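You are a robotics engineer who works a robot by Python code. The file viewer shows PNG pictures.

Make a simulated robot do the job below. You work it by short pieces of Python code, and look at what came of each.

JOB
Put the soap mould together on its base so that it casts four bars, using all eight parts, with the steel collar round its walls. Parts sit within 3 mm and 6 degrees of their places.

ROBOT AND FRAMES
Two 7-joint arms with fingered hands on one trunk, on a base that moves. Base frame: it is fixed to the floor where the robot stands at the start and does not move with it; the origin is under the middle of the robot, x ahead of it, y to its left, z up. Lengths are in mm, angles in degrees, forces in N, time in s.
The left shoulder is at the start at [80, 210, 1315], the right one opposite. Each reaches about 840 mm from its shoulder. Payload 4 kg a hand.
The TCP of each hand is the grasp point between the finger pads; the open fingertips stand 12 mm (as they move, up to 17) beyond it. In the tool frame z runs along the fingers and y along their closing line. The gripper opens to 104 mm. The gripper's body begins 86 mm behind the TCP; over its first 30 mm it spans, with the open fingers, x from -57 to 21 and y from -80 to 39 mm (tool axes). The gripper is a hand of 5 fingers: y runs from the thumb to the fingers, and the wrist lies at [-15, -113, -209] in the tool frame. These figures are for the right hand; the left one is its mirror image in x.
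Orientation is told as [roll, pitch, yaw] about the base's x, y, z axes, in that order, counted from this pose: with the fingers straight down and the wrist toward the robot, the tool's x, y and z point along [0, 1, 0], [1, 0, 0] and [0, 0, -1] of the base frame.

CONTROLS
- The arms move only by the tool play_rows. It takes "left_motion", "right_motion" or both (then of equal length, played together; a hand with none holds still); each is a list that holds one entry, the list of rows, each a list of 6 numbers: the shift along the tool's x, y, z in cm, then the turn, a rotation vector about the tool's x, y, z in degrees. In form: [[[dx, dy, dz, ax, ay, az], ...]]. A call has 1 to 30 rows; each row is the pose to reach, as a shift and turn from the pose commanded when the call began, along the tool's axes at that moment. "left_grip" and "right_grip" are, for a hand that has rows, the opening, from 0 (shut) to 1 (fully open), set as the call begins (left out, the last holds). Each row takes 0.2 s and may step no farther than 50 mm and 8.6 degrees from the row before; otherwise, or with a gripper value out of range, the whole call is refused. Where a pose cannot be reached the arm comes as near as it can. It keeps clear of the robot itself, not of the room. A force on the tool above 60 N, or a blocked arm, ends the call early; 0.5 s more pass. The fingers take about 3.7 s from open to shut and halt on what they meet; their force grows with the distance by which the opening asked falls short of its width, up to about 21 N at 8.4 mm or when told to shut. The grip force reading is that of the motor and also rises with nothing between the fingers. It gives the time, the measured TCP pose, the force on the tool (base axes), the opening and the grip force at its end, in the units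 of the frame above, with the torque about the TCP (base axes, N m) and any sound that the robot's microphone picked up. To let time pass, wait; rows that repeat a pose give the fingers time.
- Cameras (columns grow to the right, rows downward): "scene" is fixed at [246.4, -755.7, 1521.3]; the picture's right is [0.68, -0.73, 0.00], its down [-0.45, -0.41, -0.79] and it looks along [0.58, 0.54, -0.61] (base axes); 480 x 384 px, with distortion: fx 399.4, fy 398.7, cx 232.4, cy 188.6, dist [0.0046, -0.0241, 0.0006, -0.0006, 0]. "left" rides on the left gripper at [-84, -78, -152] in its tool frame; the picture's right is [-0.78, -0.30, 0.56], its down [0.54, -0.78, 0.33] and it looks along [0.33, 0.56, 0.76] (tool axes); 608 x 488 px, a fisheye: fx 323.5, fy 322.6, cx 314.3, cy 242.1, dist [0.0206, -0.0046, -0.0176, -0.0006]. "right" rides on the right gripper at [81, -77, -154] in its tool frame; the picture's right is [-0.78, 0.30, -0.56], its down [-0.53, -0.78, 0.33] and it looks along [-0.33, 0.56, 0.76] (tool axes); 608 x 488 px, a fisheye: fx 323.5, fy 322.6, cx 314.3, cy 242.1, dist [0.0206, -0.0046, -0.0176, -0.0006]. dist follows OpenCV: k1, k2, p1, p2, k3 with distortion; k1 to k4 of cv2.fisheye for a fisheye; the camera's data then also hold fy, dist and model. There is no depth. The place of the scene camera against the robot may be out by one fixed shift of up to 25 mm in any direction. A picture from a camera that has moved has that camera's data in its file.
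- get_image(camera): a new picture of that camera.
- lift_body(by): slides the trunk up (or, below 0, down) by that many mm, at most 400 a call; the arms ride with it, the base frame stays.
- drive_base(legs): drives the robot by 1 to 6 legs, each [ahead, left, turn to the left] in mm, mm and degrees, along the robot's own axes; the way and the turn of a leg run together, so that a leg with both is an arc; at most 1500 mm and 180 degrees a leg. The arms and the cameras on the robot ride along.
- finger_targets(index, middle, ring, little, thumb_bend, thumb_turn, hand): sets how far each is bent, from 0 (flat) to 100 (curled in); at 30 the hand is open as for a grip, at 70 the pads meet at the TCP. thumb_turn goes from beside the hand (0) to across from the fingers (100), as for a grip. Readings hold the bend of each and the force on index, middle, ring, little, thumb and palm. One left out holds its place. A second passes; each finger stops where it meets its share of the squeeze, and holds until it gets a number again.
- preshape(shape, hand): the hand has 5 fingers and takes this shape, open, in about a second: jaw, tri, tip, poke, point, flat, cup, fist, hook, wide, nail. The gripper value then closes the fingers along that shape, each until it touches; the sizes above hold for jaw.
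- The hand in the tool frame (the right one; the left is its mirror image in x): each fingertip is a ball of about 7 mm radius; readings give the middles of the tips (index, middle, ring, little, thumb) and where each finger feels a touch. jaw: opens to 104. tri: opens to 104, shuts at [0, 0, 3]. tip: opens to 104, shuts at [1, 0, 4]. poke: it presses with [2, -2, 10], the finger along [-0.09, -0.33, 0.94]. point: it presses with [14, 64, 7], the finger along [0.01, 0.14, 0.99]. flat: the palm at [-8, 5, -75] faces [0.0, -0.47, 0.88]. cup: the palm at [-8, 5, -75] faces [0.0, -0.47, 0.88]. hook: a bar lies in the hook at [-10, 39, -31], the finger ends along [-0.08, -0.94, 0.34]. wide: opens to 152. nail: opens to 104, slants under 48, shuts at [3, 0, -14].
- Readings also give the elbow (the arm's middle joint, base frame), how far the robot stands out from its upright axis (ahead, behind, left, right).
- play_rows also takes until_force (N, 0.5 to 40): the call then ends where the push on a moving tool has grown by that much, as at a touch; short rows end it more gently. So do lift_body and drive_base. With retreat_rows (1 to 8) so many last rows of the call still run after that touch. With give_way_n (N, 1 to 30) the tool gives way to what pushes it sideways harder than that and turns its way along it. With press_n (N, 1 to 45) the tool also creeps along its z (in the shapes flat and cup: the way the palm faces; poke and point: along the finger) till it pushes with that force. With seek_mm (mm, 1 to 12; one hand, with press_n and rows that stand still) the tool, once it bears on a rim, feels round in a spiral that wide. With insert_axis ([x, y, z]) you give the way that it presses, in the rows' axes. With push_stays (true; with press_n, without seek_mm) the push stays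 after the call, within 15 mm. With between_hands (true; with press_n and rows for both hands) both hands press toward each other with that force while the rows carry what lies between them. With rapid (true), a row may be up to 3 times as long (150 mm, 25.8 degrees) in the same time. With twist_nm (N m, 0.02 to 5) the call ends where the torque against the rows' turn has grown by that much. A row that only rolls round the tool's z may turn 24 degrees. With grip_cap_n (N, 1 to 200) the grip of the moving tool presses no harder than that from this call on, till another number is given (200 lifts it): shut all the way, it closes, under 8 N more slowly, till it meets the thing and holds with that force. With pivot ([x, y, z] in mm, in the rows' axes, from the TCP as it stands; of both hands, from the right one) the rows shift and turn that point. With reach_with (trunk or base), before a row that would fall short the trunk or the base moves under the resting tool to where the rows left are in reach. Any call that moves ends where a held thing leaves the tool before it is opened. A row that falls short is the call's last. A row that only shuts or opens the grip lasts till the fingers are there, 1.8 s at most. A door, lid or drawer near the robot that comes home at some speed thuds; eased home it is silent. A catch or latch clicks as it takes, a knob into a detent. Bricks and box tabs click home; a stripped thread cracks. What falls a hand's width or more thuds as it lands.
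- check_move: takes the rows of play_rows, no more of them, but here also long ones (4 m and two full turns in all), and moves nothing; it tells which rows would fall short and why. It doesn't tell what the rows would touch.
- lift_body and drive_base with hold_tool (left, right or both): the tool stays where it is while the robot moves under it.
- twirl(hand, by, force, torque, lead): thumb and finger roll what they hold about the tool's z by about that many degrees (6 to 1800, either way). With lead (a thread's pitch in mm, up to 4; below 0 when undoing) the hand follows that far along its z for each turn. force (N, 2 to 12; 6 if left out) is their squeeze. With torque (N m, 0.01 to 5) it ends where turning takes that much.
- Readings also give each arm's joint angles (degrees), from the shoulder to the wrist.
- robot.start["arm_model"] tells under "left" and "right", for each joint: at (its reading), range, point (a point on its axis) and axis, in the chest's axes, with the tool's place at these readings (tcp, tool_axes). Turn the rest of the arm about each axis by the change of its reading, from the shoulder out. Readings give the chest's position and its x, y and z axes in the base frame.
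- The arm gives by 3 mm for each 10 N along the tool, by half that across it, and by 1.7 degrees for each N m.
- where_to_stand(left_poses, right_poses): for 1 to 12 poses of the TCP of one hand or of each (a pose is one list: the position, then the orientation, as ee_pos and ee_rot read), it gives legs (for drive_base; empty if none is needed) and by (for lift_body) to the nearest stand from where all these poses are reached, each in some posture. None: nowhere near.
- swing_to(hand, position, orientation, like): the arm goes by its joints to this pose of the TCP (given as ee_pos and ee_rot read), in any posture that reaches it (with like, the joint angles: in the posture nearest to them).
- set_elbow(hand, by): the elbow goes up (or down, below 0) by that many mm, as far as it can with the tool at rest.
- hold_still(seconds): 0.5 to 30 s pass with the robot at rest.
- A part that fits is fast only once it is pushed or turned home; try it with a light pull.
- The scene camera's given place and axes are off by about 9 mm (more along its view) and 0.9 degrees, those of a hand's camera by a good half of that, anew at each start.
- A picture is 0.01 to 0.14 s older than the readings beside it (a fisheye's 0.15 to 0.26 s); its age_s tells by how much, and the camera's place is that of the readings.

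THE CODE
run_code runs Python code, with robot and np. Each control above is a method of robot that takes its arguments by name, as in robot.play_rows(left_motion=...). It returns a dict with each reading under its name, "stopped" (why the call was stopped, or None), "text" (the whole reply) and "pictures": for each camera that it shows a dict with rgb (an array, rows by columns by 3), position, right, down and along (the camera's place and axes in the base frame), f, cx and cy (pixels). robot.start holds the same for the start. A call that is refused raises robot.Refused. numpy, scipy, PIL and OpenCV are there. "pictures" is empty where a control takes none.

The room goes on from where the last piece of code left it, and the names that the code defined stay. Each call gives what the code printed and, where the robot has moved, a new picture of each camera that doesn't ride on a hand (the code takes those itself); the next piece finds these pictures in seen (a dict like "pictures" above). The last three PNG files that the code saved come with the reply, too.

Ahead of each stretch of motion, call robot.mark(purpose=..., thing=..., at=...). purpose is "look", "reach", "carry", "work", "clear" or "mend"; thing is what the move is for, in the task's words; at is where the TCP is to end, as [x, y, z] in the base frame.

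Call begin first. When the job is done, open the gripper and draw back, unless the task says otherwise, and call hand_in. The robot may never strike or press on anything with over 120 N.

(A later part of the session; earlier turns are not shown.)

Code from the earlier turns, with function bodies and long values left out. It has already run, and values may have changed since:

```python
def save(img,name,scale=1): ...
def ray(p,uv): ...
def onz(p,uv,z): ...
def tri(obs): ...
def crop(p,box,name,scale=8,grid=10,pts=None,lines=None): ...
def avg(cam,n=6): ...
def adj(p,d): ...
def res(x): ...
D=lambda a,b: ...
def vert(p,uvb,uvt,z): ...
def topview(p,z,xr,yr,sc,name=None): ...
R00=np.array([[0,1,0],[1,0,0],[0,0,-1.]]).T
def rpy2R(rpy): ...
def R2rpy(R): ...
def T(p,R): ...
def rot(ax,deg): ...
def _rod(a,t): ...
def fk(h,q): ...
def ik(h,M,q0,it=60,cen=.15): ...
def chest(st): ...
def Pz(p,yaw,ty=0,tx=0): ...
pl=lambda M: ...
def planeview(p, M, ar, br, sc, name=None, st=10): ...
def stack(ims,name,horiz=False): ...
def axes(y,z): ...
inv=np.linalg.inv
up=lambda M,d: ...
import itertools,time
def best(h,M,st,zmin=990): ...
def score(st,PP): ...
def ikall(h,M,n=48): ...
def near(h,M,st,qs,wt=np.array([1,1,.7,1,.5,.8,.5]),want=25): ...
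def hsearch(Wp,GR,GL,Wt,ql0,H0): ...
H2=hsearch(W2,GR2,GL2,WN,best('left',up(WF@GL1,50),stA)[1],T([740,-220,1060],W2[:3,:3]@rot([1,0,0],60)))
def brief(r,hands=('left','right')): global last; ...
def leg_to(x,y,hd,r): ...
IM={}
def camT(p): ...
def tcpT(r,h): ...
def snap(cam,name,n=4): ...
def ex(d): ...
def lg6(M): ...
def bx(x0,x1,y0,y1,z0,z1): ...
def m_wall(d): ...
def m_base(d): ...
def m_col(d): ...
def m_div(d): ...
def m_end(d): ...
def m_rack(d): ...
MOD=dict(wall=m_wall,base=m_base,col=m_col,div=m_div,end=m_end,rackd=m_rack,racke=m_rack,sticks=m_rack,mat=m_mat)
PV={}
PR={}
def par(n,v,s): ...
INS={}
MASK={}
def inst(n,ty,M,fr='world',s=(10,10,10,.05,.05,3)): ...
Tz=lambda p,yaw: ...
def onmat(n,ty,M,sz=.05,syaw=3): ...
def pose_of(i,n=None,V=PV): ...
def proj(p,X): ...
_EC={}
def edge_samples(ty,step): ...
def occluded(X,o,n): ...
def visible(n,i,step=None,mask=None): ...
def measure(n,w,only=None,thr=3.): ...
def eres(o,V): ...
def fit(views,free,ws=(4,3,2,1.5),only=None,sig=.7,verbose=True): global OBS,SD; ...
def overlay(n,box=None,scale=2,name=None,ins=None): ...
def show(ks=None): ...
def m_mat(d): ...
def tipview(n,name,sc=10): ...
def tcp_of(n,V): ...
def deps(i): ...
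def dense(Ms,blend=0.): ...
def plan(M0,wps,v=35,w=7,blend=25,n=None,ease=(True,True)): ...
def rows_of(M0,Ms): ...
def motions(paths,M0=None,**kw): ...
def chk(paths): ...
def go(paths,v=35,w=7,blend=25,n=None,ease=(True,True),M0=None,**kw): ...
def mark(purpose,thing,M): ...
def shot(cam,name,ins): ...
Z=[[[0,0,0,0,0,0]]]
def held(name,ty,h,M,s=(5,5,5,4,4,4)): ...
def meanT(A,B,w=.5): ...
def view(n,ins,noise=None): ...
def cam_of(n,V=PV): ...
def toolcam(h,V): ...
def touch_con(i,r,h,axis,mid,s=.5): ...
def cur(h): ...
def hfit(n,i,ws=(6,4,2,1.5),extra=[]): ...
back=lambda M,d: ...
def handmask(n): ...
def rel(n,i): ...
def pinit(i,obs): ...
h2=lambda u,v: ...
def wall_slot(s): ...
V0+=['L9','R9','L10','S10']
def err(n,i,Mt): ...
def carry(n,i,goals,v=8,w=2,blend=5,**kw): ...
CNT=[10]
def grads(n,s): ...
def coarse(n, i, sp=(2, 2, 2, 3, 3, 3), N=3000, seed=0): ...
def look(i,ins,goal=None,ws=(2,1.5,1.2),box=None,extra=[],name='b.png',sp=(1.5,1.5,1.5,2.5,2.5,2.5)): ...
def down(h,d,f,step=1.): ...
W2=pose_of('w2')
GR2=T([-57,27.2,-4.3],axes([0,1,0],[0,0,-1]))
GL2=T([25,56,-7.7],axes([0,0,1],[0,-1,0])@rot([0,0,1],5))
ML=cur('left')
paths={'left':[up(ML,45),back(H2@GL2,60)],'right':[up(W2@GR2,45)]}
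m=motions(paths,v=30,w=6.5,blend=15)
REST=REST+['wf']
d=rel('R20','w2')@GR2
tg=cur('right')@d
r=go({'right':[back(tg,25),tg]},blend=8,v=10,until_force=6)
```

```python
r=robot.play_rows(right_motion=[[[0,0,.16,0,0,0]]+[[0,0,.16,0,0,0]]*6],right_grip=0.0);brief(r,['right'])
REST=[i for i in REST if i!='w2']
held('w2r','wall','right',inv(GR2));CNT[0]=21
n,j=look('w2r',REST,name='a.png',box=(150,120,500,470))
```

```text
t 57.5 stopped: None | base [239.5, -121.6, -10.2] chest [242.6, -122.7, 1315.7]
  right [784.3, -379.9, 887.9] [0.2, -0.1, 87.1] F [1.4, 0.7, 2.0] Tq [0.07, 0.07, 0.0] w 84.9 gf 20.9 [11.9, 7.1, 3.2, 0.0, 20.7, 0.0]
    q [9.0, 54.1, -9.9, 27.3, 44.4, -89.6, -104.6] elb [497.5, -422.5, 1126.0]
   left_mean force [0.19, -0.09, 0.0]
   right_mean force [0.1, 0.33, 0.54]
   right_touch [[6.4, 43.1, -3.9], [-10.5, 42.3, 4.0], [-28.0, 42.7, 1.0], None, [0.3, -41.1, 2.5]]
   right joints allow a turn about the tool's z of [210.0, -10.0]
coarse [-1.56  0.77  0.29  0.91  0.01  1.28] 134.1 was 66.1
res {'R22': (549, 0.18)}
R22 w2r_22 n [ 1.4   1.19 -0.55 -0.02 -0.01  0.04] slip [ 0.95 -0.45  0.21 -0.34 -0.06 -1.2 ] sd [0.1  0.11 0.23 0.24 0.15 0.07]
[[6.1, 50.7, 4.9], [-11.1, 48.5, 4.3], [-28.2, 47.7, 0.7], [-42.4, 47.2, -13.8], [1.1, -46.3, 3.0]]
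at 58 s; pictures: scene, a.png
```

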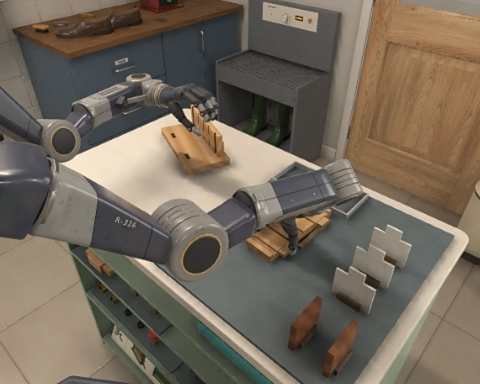

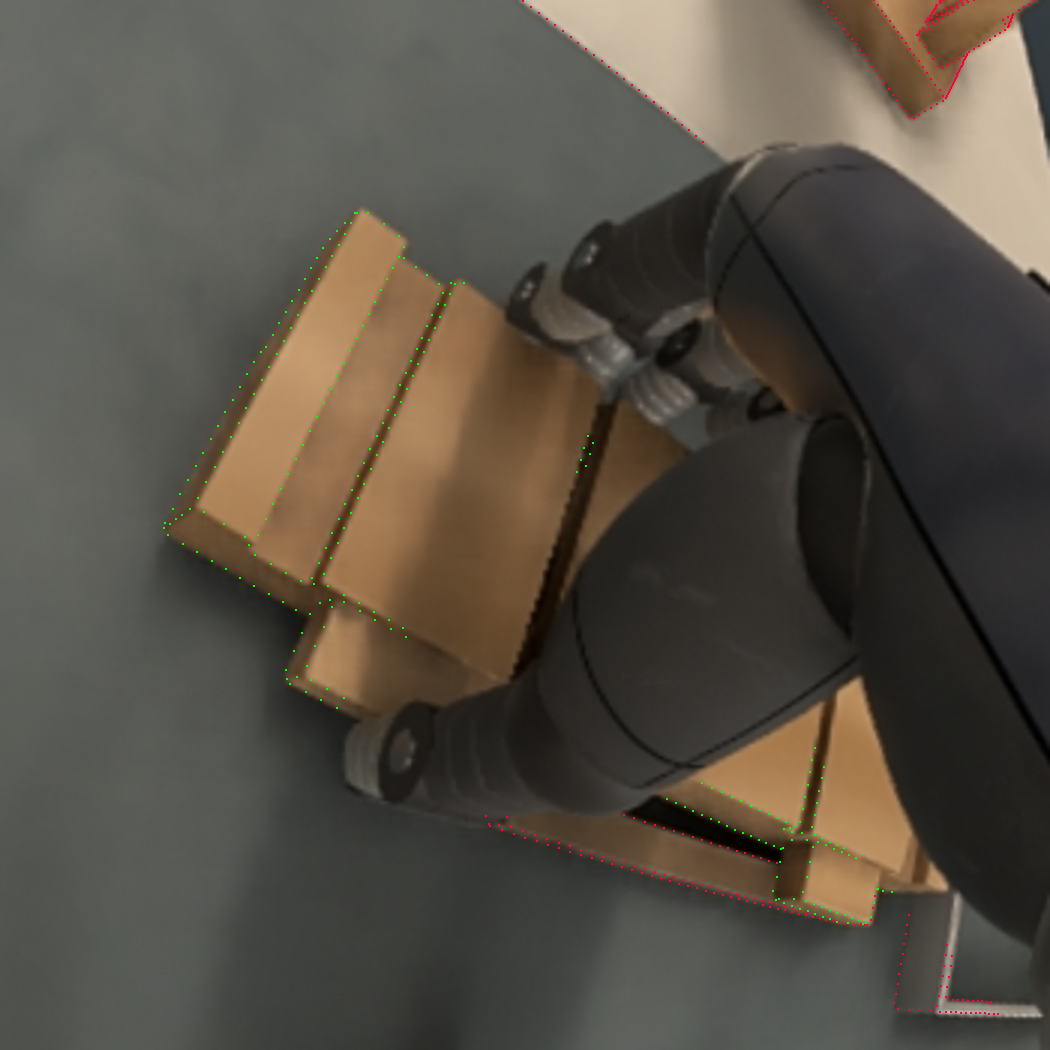

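```python
mark('carry','second long wall',H2@GR2)
M=cur('right');M[:3,3]+=[-4,6,38]
r=go({'right':[M]},v=12);j0=j
n,j=look(j,REST,name='a.png',box=(150,120,500,470))
sl=lg6(inv(pose_of(j0))@pose_of(j))
if np.linalg.norm(sl[3:])<5 and r['stopped'] is None:
    r=go({'right':[H2@inv(pose_of(j))]},v=22,w=5)
    n,j=look(j,REST,name='a.png',box=(150,60,550,470))
    shot('left','L30',REST+[j]);IM['L30']['mate']={'right':n};overlay('L30',name='b.png');CNT[0]=30
```

```text
rows 5
t 59.0 stopped: None | base [239.5, -121.7, -10.2] chest [243.0, -123.2, 1315.7]
  right [779.8, -373.4, 923.6] [0.1, -0.1, 86.8] F [0.4, 0.3, -1.8] Tq [0.02, 0.1, 0.01] w 84.9 gf 20.9 [11.8, 7.1, 3.2, 0.0, 21.2, 0.1]
    q [9.3, 52.5, -9.8, 37.6, 44.3, -95.9, -98.5] elb [492.1, -421.0, 1114.4]
   right_touch [[6.0, 42.8, -4.2], [-11.0, 42.3, 4.2], [-27.5, 43.1, 0.7], None, [1.2, -42.0, 2.3]]
   right joints allow a turn about the tool's z of [220.0, -20.0]
  off right [ 0.27 -0.76  0.65 -0.03 -0.02  0.21]
coarse [ 0.16 -0.16  0.75  0.37  3.88 -0.09] 130.0 was 84.3
res {'R23': (608, 0.18)}
R23 w2r_23 n [-0.45  0.91 -0.34  0.02  0.12 -0.16] slip [-0.03 -0.17 -4.34 -0.27  3.96  0.11] sd [0.11 0.11 0.21 0.22 0.13 0.07]
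[[5.9, 49.6, 5.1], [-11.1, 47.6, 4.0], [-26.7, 47.0, 0.6], [-42.4, 47.2, -13.8], [0.8, -47.6, 3.0]]
rows 11
t 61.6 stopped: None | base [239.5, -121.7, -10.2] chest [243.1, -122.7, 1315.7]
  right [749.3, -198.1, 1024.8] [6.5, -33.7, 91.8] F [-0.4, 0.3, -2.3] Tq [-0.03, 0.12, -0.03] w 82.5 gf 21.3 [10.5, 6.2, 3.6, 0.0, 20.9, 0.0]
    q [-4.8, 49.2, 4.3, 42.8, 67.6, -105.3, -87.7] elb [497.4, -358.1, 1101.9]
   right_touch [[5.4, 41.7, -3.2], [-12.0, 42.3, 3.7], [-27.4, 41.4, -0.2], None, [-0.8, -43.4, 1.3]]
   right joints allow a turn about the tool's z of [160.0, -30.0]
  off right [ 0.19 -0.44  1.1   0.41  0.09 -0.2 ]
coarse [-0.44 -0.22  0.28  0.81 -1.06 -0.04] 140.9 was 118.9
res {'R24': (305, 0.17)}
R24 w2r_24 n [ 0.39 -0.49 -0.23  0.06  0.04 -0.26] slip [ 0.42 -0.26  1.16 -0.57 -1.06  0.  ] sd [0.1  0.12 0.21 0.26 0.13 0.07]
[[5.9, 49.6, 5.1], [-11.1, 47.6, 4.0], [-26.7, 47.0, 0.6], [-42.4, 47.2, -13.8], [0.7, -46.7, 3.0]]
at 62 s; pictures: scene, a.png, b.png
```

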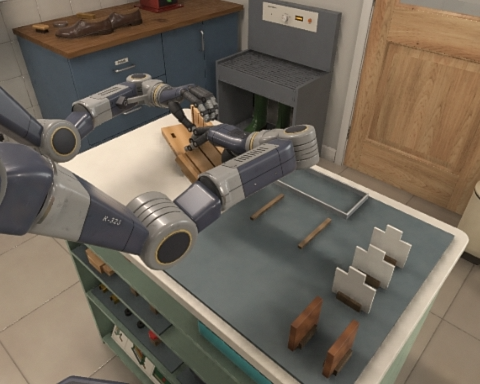

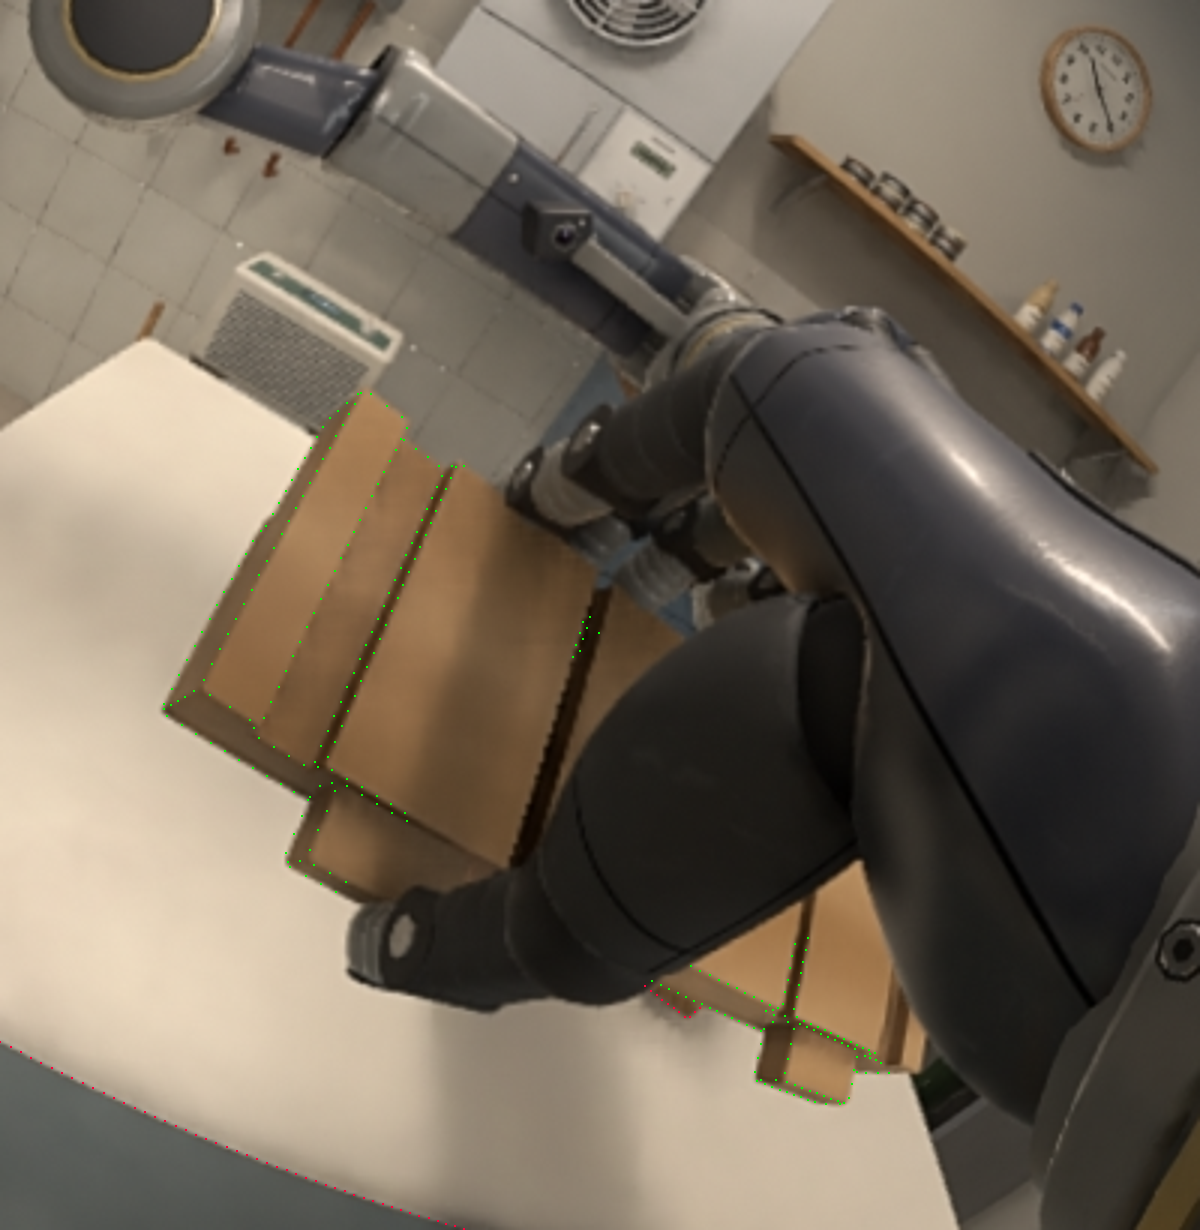

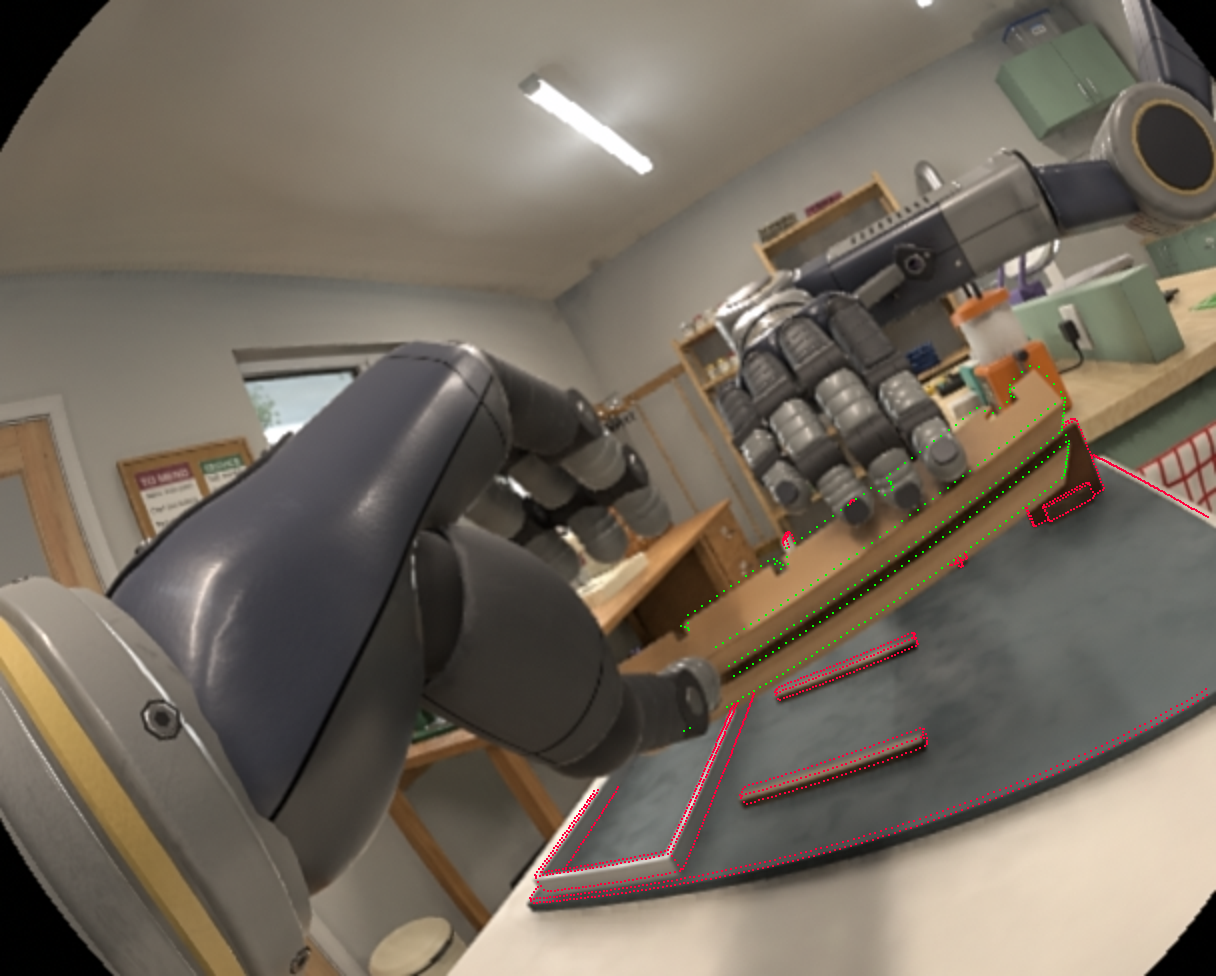

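```python
MASK['L30']=[[(355,150),(440,140),(490,225),(480,245),(430,270),(385,268),(358,210)]]
fit(['L30',n],['n_L30','n_'+n,'p_'+j],ws=(4,2,1.5));show()
Wn=pose_of(j,n);q=cam_of('L30');Mi=inv(Wn)
for uv,hh in(((720,400),80),((742,450),88),((768,495),82)):
    o=(Mi@np.r_[q['position'],1])[:3];d=Mi[:3,:3]@ray(q,h2(*uv))[0];print((o+d*(hh-o[1])/d[1]).round(1))
GL2=T([24,56,-7.7],axes([0,0,1],[0,-1,0])@rot([0,0,1],5))@T([0,2,0],np.eye(3))
d=rel('L30',j)@GL2;print(lg6(d).round(2));tg=cur('left')@d
mark('reach','second long wall',tg)
r=go({'left':[back(tg,30),tg]},v=12,blend=10,until_force=4)
shot('left','L31',REST+[j]);IM['L31']['mate']={'right':n};PV['n_L31']=PV['n_L30'].copy();overlay('L31',name='b.png');CNT[0]=31
```

```text
res {'L30': (647, 0.15), 'R24': (304, 0.19)}
n_L30 [-1.16  2.28  0.44 -0.05 -0.13 -0.11] sd 
n_R24 [ 0.01 -0.24 -1.41  0.16  0.1  -0.26] sd 
p_w2r_24 [-58.4 -28.2  -1.5] [ 178.5    -2.96 -178.9 ] sd [0.09 0.11 0.18 0.18 0.09 0.06]
[-15.3  80.   59. ]
[-13.3  88.   31.4]
[-11.7  82.   15.3]
[-1.28  3.04 60.48 -1.73  0.53  0.97]
rows 7
t 64.5 stopped: None | base [239.5, -121.7, -10.2] chest [243.0, -123.0, 1315.7]
  left [828.7, -162.9, 1024.2] [-7.7, -57.5, -79.7] F [-0.2, 0.1, -0.2] Tq [-0.02, 0.0, -0.01] w 39.0 gf 0.0 [0.1, 0.0, 0.0, 0.0, 0.1, 0.1]
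    q [2.0, 39.8, 21.1, 42.4, 80.8, -92.9, -95.4] elb [531.1, 37.6, 1071.9]
   right_touch [[6.1, 43.3, -3.8], [-10.4, 42.0, 3.6], [-27.9, 42.2, 1.3], None, [0.3, -41.9, 2.0]]
   left joints allow a turn about the tool's z of [30.0, -250.0]
  off left [-0.68 -0.76  1.26  0.1  -0.09 -0.11]
at 65 s; pictures: scene, b.png
```

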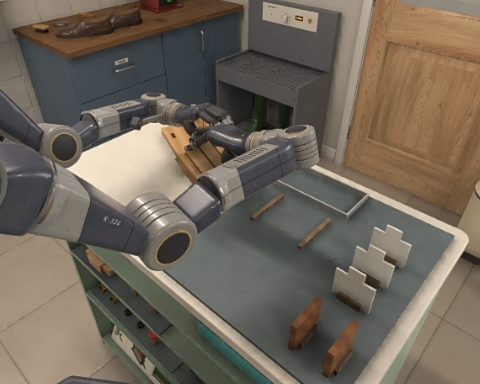

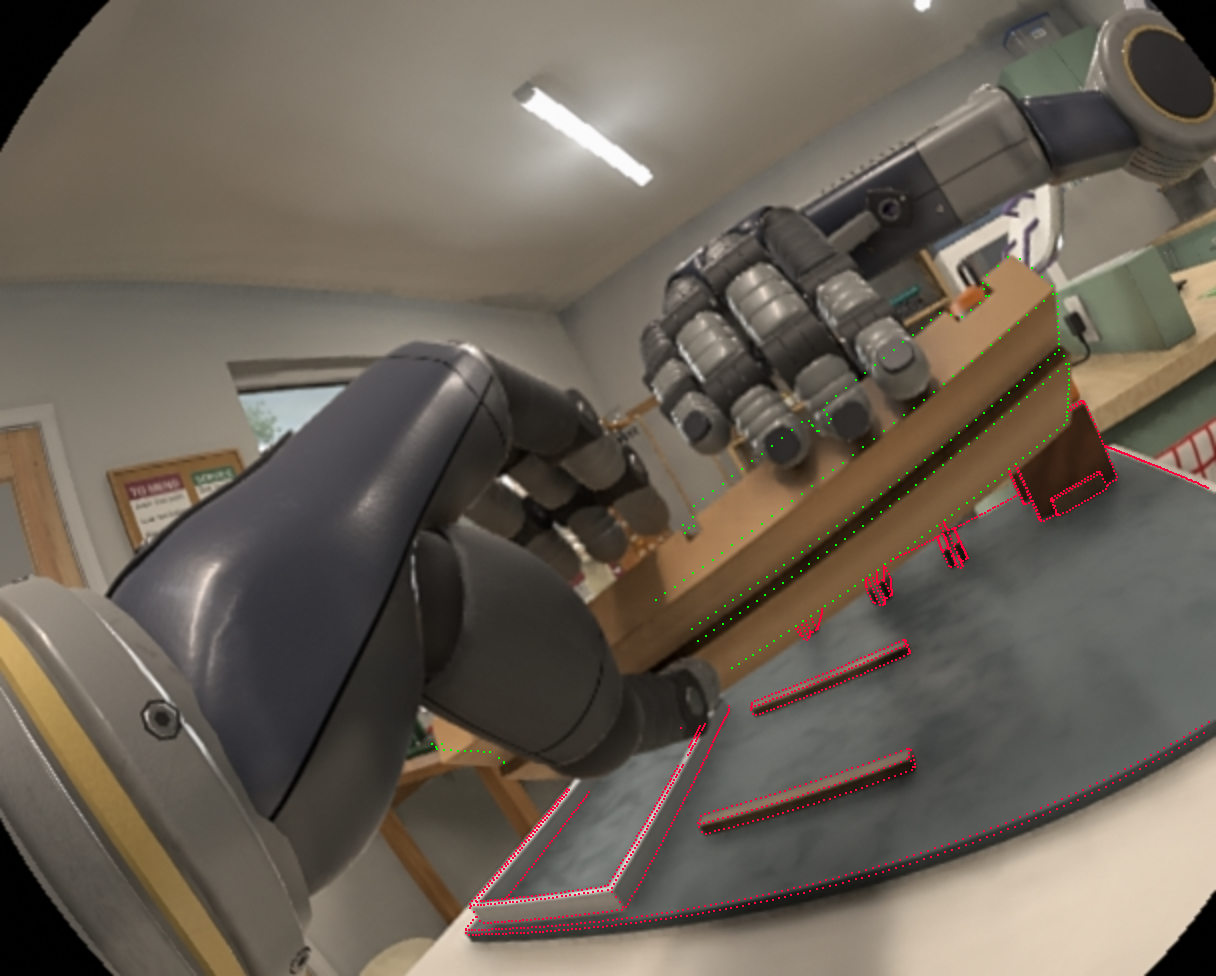

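```python
r=robot.play_rows(left_motion=Z,left_grip=0.0);brief(r);print(r['left_fingertips'])
if r['left_finger forces'][4]>12 and r['left_finger forces'][0]>5:
    MR=cur('right');mark('clear','second long wall',back(MR,60))
    r=robot.play_rows(right_motion=Z,right_grip=0.96);brief(r)
    held('w2l','wall','left',inv(GL2))
    MASK['L32']=[[(318,165),(385,100),(440,130),(472,195),(400,240),(345,232),(320,195)]]
    n,j=look('w2l',REST,sp=(2,3,2,3,3,4))
```

```text
t 67.1 stopped: None | base [239.5, -121.7, -10.2] chest [243.0, -122.9, 1315.7]
  left [828.6, -162.6, 1024.6] [-7.6, -57.4, -79.9] F [2.0, 1.8, -0.2] Tq [0.02, -0.04, -0.08] w 6.1 gf 21.6 [12.1, 4.8, 4.2, 0.0, 21.7, 0.1]
    q [2.0, 39.8, 21.1, 42.4, 80.8, -93.0, -95.4] elb [531.1, 37.6, 1071.9]
  right [748.9, -198.5, 1024.6] [6.6, -33.9, 91.7] F [-1.6, -1.5, -2.3] Tq [-0.01, 0.1, 0.01] w 83.8 gf 20.8 [9.2, 6.5, 3.3, 0.0, 20.4, 0.1]
    q [-4.8, 49.1, 4.3, 42.9, 67.6, -105.3, -87.6] elb [497.4, -358.1, 1101.9]
   left_mean force [0.15, 0.48, -0.05]
   left_touch [[-7.2, 4.6, 3.8], [9.4, 1.8, 3.4], [27.3, -0.1, 0.8], None, [-1.0, -12.8, 2.3]]
   right_mean force [-0.14, -0.49, -2.05]
   right_touch [[6.8, 43.0, -4.1], [-11.3, 41.7, 4.3], [-26.7, 41.9, 0.1], None, [-0.1, -43.3, 1.9]]
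   left joints allow a turn about the tool's z of [40.0, -250.0]
[[-7.0, 7.9, 3.9], [11.1, 7.0, 3.4], [28.2, 4.6, 0.9], [43.1, 4.6, -11.4], [-0.9, -17.1, 3.0]]
t 68.7 stopped: None | base [239.5, -121.7, -10.2] chest [243.0, -122.9, 1315.7]
  left [828.3, -163.1, 1025.7] [-7.6, -57.4, -79.8] F [-0.3, -0.4, 0.2] Tq [0.06, -0.02, -0.01] w 6.2 gf 21.0 [11.8, 4.3, 3.0, 0.1, 20.1, 0.0]
    q [1.9, 39.7, 21.1, 42.5, 80.8, -92.9, -95.3] elb [526.1, 38.5, 1070.8]
  right [749.1, -198.5, 1024.8] [6.4, -34.0, 91.9] F [0.1, 0.5, 0.3] Tq [0.04, -0.03, 0.04] w 101.1 gf 0.0 [0.0, 0.0, 0.1, 0.0, 0.4, 0.1]
    q [-4.8, 49.1, 4.3, 43.0, 67.6, -105.3, -87.8] elb [497.4, -358.1, 1101.9]
   left_mean force [0.36, 0.64, 0.0]
   left_touch [[-1.9, 4.6, 2.7], [9.9, 1.8, 3.2], [26.9, -0.3, 0.3], None, [-0.6, -12.0, 3.6]]
   right_mean force [-0.36, -0.27, -0.28]
   right joints allow a turn about the tool's z of [160.0, -30.0]
coarse [ 0.82 -2.19 -0.3   0.05  3.79 -6.54] 87.9 was 30.8
res {'L32': (677, 0.18)}
L32 w2l_32 n [-0.91  2.66  0.82 -0.04 -0.18 -0.08] slip [ 5.44 -1.72  0.34  0.36  6.62  3.74] sd [0.17 0.29 0.18 0.2  0.16 0.33]
[[-1.0, 8.9, 3.1], [11.5, 7.0, 5.2], [27.4, 4.3, -0.4], [43.1, 4.6, -11.4], [-0.1, -16.9, 3.6]]
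at 69 s; pictures: scene, b.png
```

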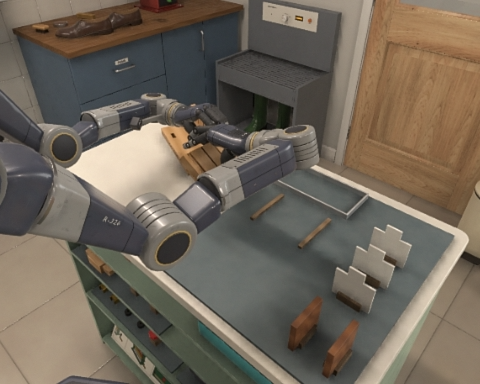

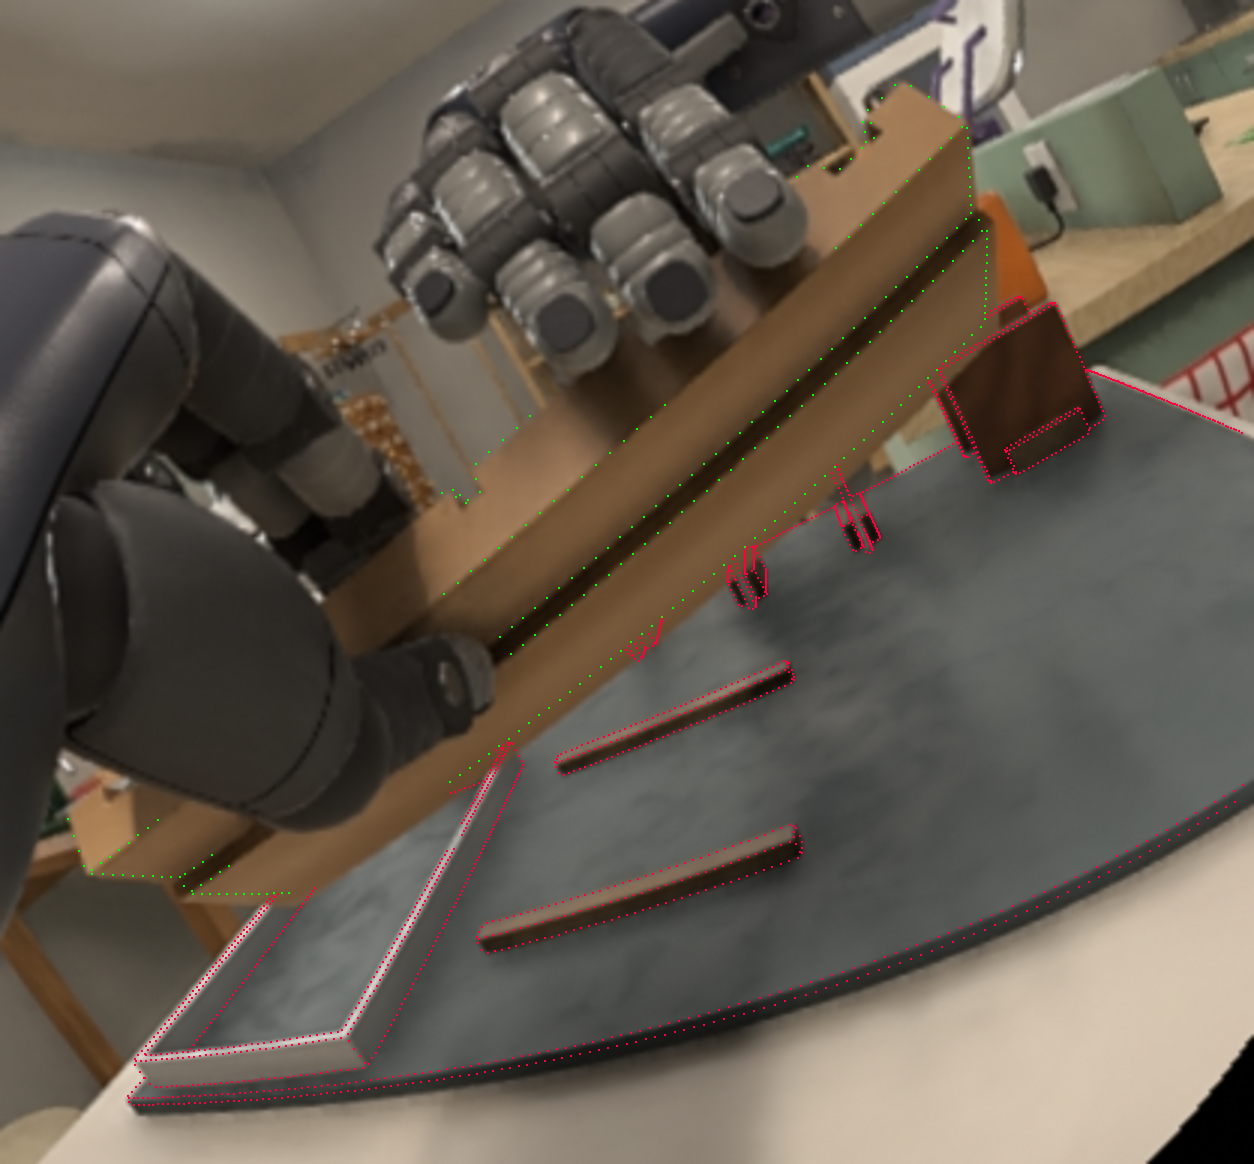

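```python
fit([n],['n_'+n,'p_'+j],ws=(3,2,1.5));WN=pose_of('base')@wall_slot(-1);GL=inv(pose_of(j))
def surf(ty):
    bi,fr,ax=edge_samples(ty,5);B=MOD[ty](PV[ty]);return B[bi,0]+fr*(B[bi,1]-B[bi,0])
def dist_to(X,ins):
    d=1e9
    for i in ins:
        Mi=inv(pose_of(i));Y=X@Mi[:3,:3].T+Mi[:3,3];B=MOD[INS[i]['ty']](PV[INS[i]['ty']])
        d=min(d,np.linalg.norm(np.maximum(0,np.maximum(B[None,:,0]-Y[:,None],Y[:,None]-B[None,:,1])),axis=2).min())
    return d
tf=lambda M,X:np.asarray(X)@M[:3,:3].T+M[:3,3]
ML=cur('left')
print([round(dist_to(tf(M@inv(GL),surf('wall')),['wf','base','col'])) for M in plan(ML,[up(WN@GL,40)],v=25,w=6)])
B_=pose_of('base');Gd=lambda z,tau:T([0,0,z],R00@rot([0,1,0],-tau))
slot=lambda u:pose_of('base')@Tz([0,u,0],90)
for tau in(0,15,25):
    PB=[('right',M) for M in[pose_of('e2')@Gd(60,tau),up(pose_of('e2')@Gd(60,tau),40),up(pose_of('e1')@Gd(60,tau),40),slot(91)@Gd(60,tau),slot(91)@Gd(150,tau),slot(-91)@Gd(150,tau),pose_of('d1')@Gd(120,tau),pose_of('d3')@Gd(85,tau),slot(43)@Gd(170,tau),pose_of('col')@Gd(10,0),B_@Gd(50,0),B_@Gd(110,0)]]
    out=[(*score([255,y,hd,z],PB),(y,hd,z)) for y,hd,z in itertools.product([-200,-160,-120,-80,-40,0],[-10,0,10,20,30,40],[1260,1315,1370])]
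    print(tau)
    for o in sorted(out,key=lambda o:-o[0])[:5]:print(o)
```

```text
res {'L32': (697, 0.2)}
[85, 66, 44, 20, 5, 2, 8, 17, 27, 29, 27, 26, 25, 25]
0
(np.float64(-2.5892368708610007), array([ 1., -3., -1., 11., 25., 45., 23., 46., 45., 50., 46., 52.]), (-120, 40, 1315))
(np.float64(-4.685783984767198), array([-5., -3., -1.,  2., 13., 48., 19., 40., 38., 60., 41., 45.]), (-160, 40, 1260))
(np.float64(-4.996390545859015), array([ 2., -2., -5., 32., 37., 39., 24., 41., 46., 53., 56., 50.]), (-80, 40, 1260))
(np.float64(-5.239262392152881), array([ 1., -3., -5.,  8., 17., 47., 25., 44., 38., 49., 47., 50.]), (-80, 30, 1260))
(np.float64(-5.78185626978572), array([-4., -6., -1., 22., 28., 44., 22., 42., 46., 57., 52., 49.]), (-120, 40, 1260))
15
(np.float64(1.6860923871263935), array([ 5.,  2.,  4., 10., 30., 54., 39., 50., 49., 28., 31., 41.]), (-80, 30, 1370))
(np.float64(0.23946764633274142), array([11.,  7.,  0., 11., 25., 56., 40., 47., 45., 27., 34., 41.]), (-40, 20, 1315))
(np.float64(0.1016732963450977), array([ 2.,  0.,  4.,  7., 23., 56., 34., 56., 45., 44., 29., 36.]), (-120, 30, 1315))
(np.float64(-0.0510087535957382), array([-0.,  2.,  0., 33., 42., 45., 31., 54., 54., 50., 46., 52.]), (-120, 40, 1315))
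(np.float64(-0.4111333867189302), array([ 4., -0.,  5., 19., 31., 50., 30., 53., 50., 53., 34., 41.]), (-160, 40, 1315))
25
(np.float64(6.825383624496851), array([11., 12.,  7., 22., 29., 54., 45., 46., 47., 16., 33., 37.]), (0, 10, 1260))
(np.float64(4.7925257656352755), array([ 8.,  5., 16., 15., 34., 53., 46., 65., 53., 42., 23., 35.]), (-160, 40, 1370))
(np.float64(4.613882418973716), array([ 5.,  5.,  9., 30., 45., 49., 44., 63., 61., 39., 37., 46.]), (-120, 40, 1370))
(np.float64(4.583698920602096), array([10.,  5., 14.,  9., 25., 55., 34., 60., 47., 54., 17., 27.]), (-200, 40, 1315))
(np.float64(2.7003840847473057), array([ 3.,  3.,  8., 23., 39., 55., 47., 56., 56., 28., 31., 41.]), (-80, 30, 1370))
at 69 s; pictures: none, as the robot has not moved
```

```python
goal=up(WN@GL,42);mid=meanT(ML,goal,.42);mid[:3,3]+=[-22,0,28]
pl_=plan(ML,[mid,goal],v=25,w=6,blend=60)
print([round(dist_to(tf(M@inv(GL),surf('wall')),['wf','base','col'])) for M in pl_])
MR=cur('right');pr_=plan(MR,[back(MR,60)],v=20)
pl_=[ML]*3+pl_;pr_=pr_+[pr_[-1]]*(len(pl_)-len(pr_))
tipsR=np.array(last['right_fingertips'])
print([round(np.linalg.norm(tf(a@inv(GL),surf('wall'))[:,None]-tf(b,tipsR)[None],axis=2).min()-7) for a,b in zip(pl_,pr_)])
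m=dict(left_motion=rows_of(ML,pl_),right_motion=rows_of(MR,pr_));c=robot.check_move(**m)['text'];print(len(pl_),c)
assert c.startswith('every row') and min(dist_to(tf(M@inv(GL),surf('wall')),['wf','base','col']) for M in pl_)>20
mark('carry','second long wall',WN@GL)
r=robot.play_rows(**m);brief(r)
PV['n_'+n]=PV['n_L10'].copy()
n,j=look(j,REST,WN,sp=(2,2,2,3,4,4))
```

```text
[87, 73, 54, 36, 20, 19, 25, 32, 39, 43, 37, 32, 29, 27]
[4, 8, 23, 34, 39, 40, 41, 45, 55, 67, 81, 99, 121, 144, 169, 190, 200]
17 every row is in reach
left fingertips at the last pose, as now bent (base frame): [[927.0, 92.0, 981.0], [932.0, 104.0, 980.0], [939.0, 119.0, 983.0], [949.0, 131.0, 994.0], [906.0, 108.0, 981.0]]
right fingertips at the last pose, as now bent (base frame): [[748.0, -183.0, 1102.0], [765.0, -180.0, 1101.0], [782.0, -180.0, 1102.0], [800.0, -191.0, 1115.0], [758.0, -278.0, 1040.0]]
Traceback (most recent call last):
  File "code48", line 10, in <module>
    assert c.startswith('every row') and min(dist_to(tf(M@inv(GL),surf('wall')),['wf','base','col']) for M in pl_)>20
           ^^^^^^^^^^^^^^^^^^^^^^^^^^^^^^^^^^^^^^^^^^^^^^^^^^^^^^^^^^^^^^^^^^^^^^^^^^^^^^^^^^^^^^^^^^^^^^^^^^^^^^^^^^
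AssertionError
at 69 s; pictures: scene
```

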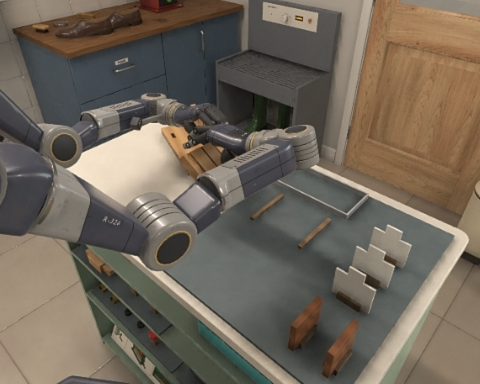

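```python
mid=meanT(ML,goal,.40);mid[:3,3]+=[-28,0,34]
pl_=plan(ML,[mid,goal],v=25,w=6,blend=60);dd=[round(dist_to(tf(M@inv(GL),surf('wall')),['wf','base','col'])) for M in pl_];print(dd)
pr_=plan(MR,[back(MR,60)],v=20);pl_=[ML]*3+pl_;pr_=pr_+[pr_[-1]]*(len(pl_)-len(pr_))
m=dict(left_motion=rows_of(ML,pl_),right_motion=rows_of(MR,pr_));c=robot.check_move(**m)['text']
assert c.startswith('every row') and min(dd)>20
mark('carry','second long wall',WN@GL)
r=robot.play_rows(**m);brief(r)
PV['n_'+n]=PV['n_L10'].copy()
n,j=look(j,REST,WN,sp=(2,2,2,3,4,4))
```

```text
[87, 74, 57, 41, 26, 26, 31, 36, 42, 45, 39, 33, 29, 27]
t 72.7 stopped: None | base [239.5, -121.7, -10.2] chest [243.3, -122.1, 1315.6]
  left [918.2, 95.7, 983.1] [-4.0, -1.4, -34.8] F [-0.4, -0.5, -1.9] Tq [0.03, -0.04, 0.01] w 6.5 gf 21.1 [13.9, 5.0, 3.1, 0.0, 20.7, 0.0]
    q [19.8, 47.7, 8.2, 56.5, 25.5, -81.5, -48.8] elb [561.0, 103.1, 1100.2]
  right [756.3, -230.9, 1074.9] [6.4, -33.8, 91.9] F [0.2, 1.1, 0.0] Tq [0.0, -0.02, 0.02] w 101.3 gf 0.0 [0.0, 0.1, 0.1, 0.1, 0.1, 0.1]
    q [-1.7, 53.9, 5.3, 44.4, 68.4, -110.8, -82.9] elb [509.9, -374.1, 1122.4]
   left_touch [[-1.9, 5.2, 2.8], [10.6, 2.4, 4.3], [26.7, -1.1, 1.3], None, [1.9, -12.5, 3.2]]
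   left joints allow a turn about the tool's z of [40.0, -140.0]
   right joints allow a turn about the tool's z of [140.0, -20.0]
coarse [ 0.85 -0.85  0.38  1.96  0.    1.36] 107.6 was 46.6
res {'L33': (956, 0.13)}
L33 w2l_33 n [-2.61  0.58 -0.06  0.12 -0.1   0.05] slip [ 1.4  -0.62 -3.33  1.94 -1.5   0.29] sd [0.12 0.2  0.11 0.1  0.09 0.17]
part in goal frame [-3.89 38.93 -2.79  1.62 -1.75 -0.19]
[[-1.0, 9.0, 2.8], [10.8, 7.1, 3.7], [26.7, 3.4, 1.2], [43.1, 4.6, -11.4], [1.3, -16.9, 2.9]]
at 73 s; pictures: scene, b.png
```

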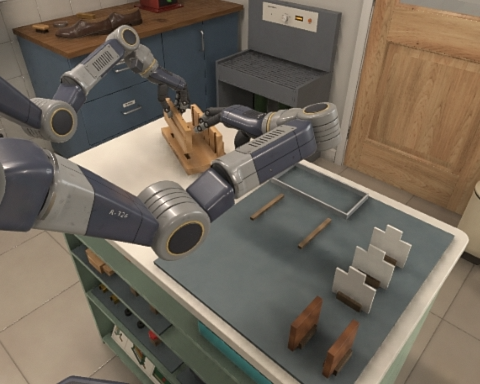

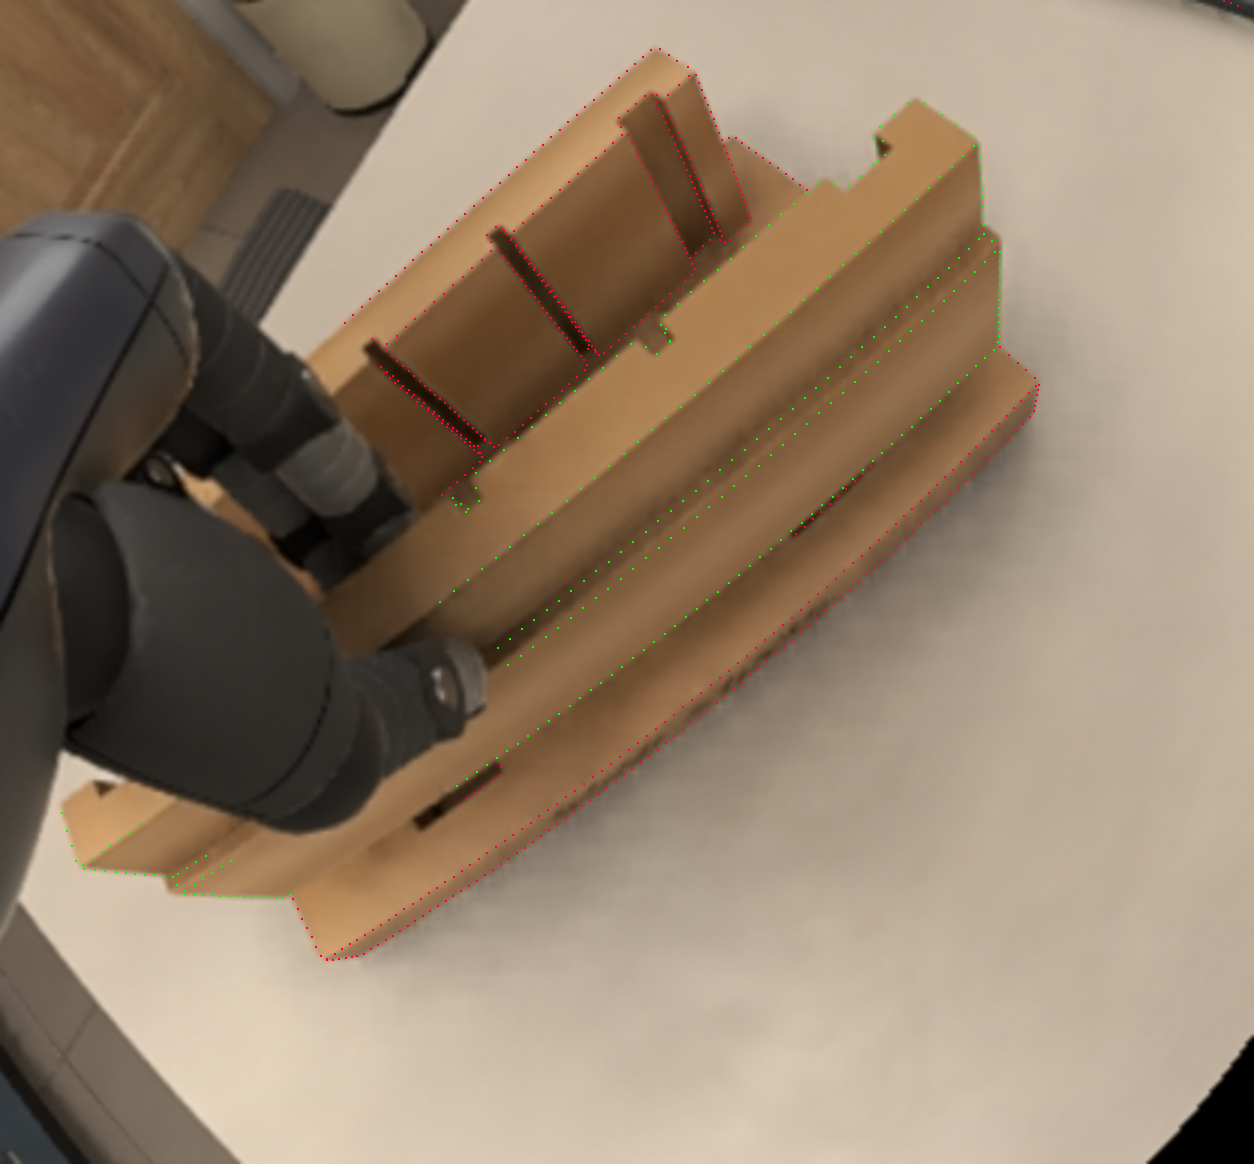

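```python
crop(IM['L33'],(480,120,550,240),'a.png',9)
snap('scene','S33');view('S33',['base','wf',j]);IM['S33']['mate']={'left':n};overlay('S33',(145,80,245,180),10,name='c.png');
snap('right','R33');
VW=['L10','L11','L12','L13','L14','L30','L32','L33','R20','R21','R22','R23','R24']
PV['wall'][4]=43.5;PR['wall'][0][4]=43;PR['wall'][1][4]=4;PR['wall'][0][3]=20.5;_EC.clear()
V0=list(dict.fromkeys(V0+VW));t=time.time()
fit(V0,list(PV),ws=(2,1.5,1.2));show(['wall','base','he_left','he_right','p_base','p_wf','n_L33']);print(time.time()-t)
WN=pose_of('base')@wall_slot(-1);err(n,j,WN);err('L14','w1l2_14',pose_of('base')@wall_slot(1));overlay(n,(190,100,608,488),3,name='b.png');
```

```text
res {'S0': (1174, 0.11), 'L0': (744, 0.13), 'R0': (603, 0.14), 'L1': (843, 0.11), 'R1': (1176, 0.14), 'R2': (1200, 0.15), 'R3': (904, 0.15), 'R4': (882, 0.14), 'R5': (958, 0.14), 'R6': (1067, 0.14), 'L6': (1211, 0.13), 'L9': (1276, 0.13), 'R9': (1029, 0.14), 'L10': (826, 0.11), 'S10': (157, 0.19), 'L11': (759, 0.11), 'L12': (769, 0.09), 'L13': (670, 0.1), 'L14': (660, 0.1), 'L30': (677, 0.14), 'L32': (509, 0.17), 'L33': (1030, 0.14), 'R20': (674, 0.15), 'R21': (557, 0.15), 'R22': (544, 0.14), 'R23': (580, 0.13), 'R24': (303, 0.16)}
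wall [218.71  69.53  15.77  20.13  43.87  91.55  12.85  42.79   4.66   4.97  65.61  29.37  14.87   7.69   8.98] sd 
base [129.06 258.01  21.21  42.75  65.61  10.63  30.74] sd 
he_left [-10.22   2.28   6.31  -0.28  -0.08  -0.02  -0.08  -0.33  -0.31   0.04] sd [0.41 0.4  0.59 0.1  0.11 0.08 0.38 0.54 0.45 0.08]
he_right [ 2.13  4.31  5.32  0.14  0.17  0.27  0.65  0.17 -0.2  -0.13] sd [0.39 0.39 0.51 0.1  0.1  0.07 0.27 0.48 0.49 0.07]
p_base [947.2  63.7 885.8] [  0.02   0.01 -22.99] sd [0.56 0.58 0.51 0.04 0.04 0.08]
p_wf [979.4  50.  885.8] [  90.17   -0.02 -112.99] sd [0.23 0.09 0.27 0.24 0.12 0.08]
n_L33 [-0.59  0.25  0.3   0.12 -0.04  0.02] sd 
30.64672565460205
part in goal frame [-3.87 39.21 -2.84  1.48 -1.76 -0.2 ]
part in goal frame [ 0.07 -0.3   0.26 -0.07  0.05  0.03]
at 73 s; pictures: a.png, c.png, b.png
```

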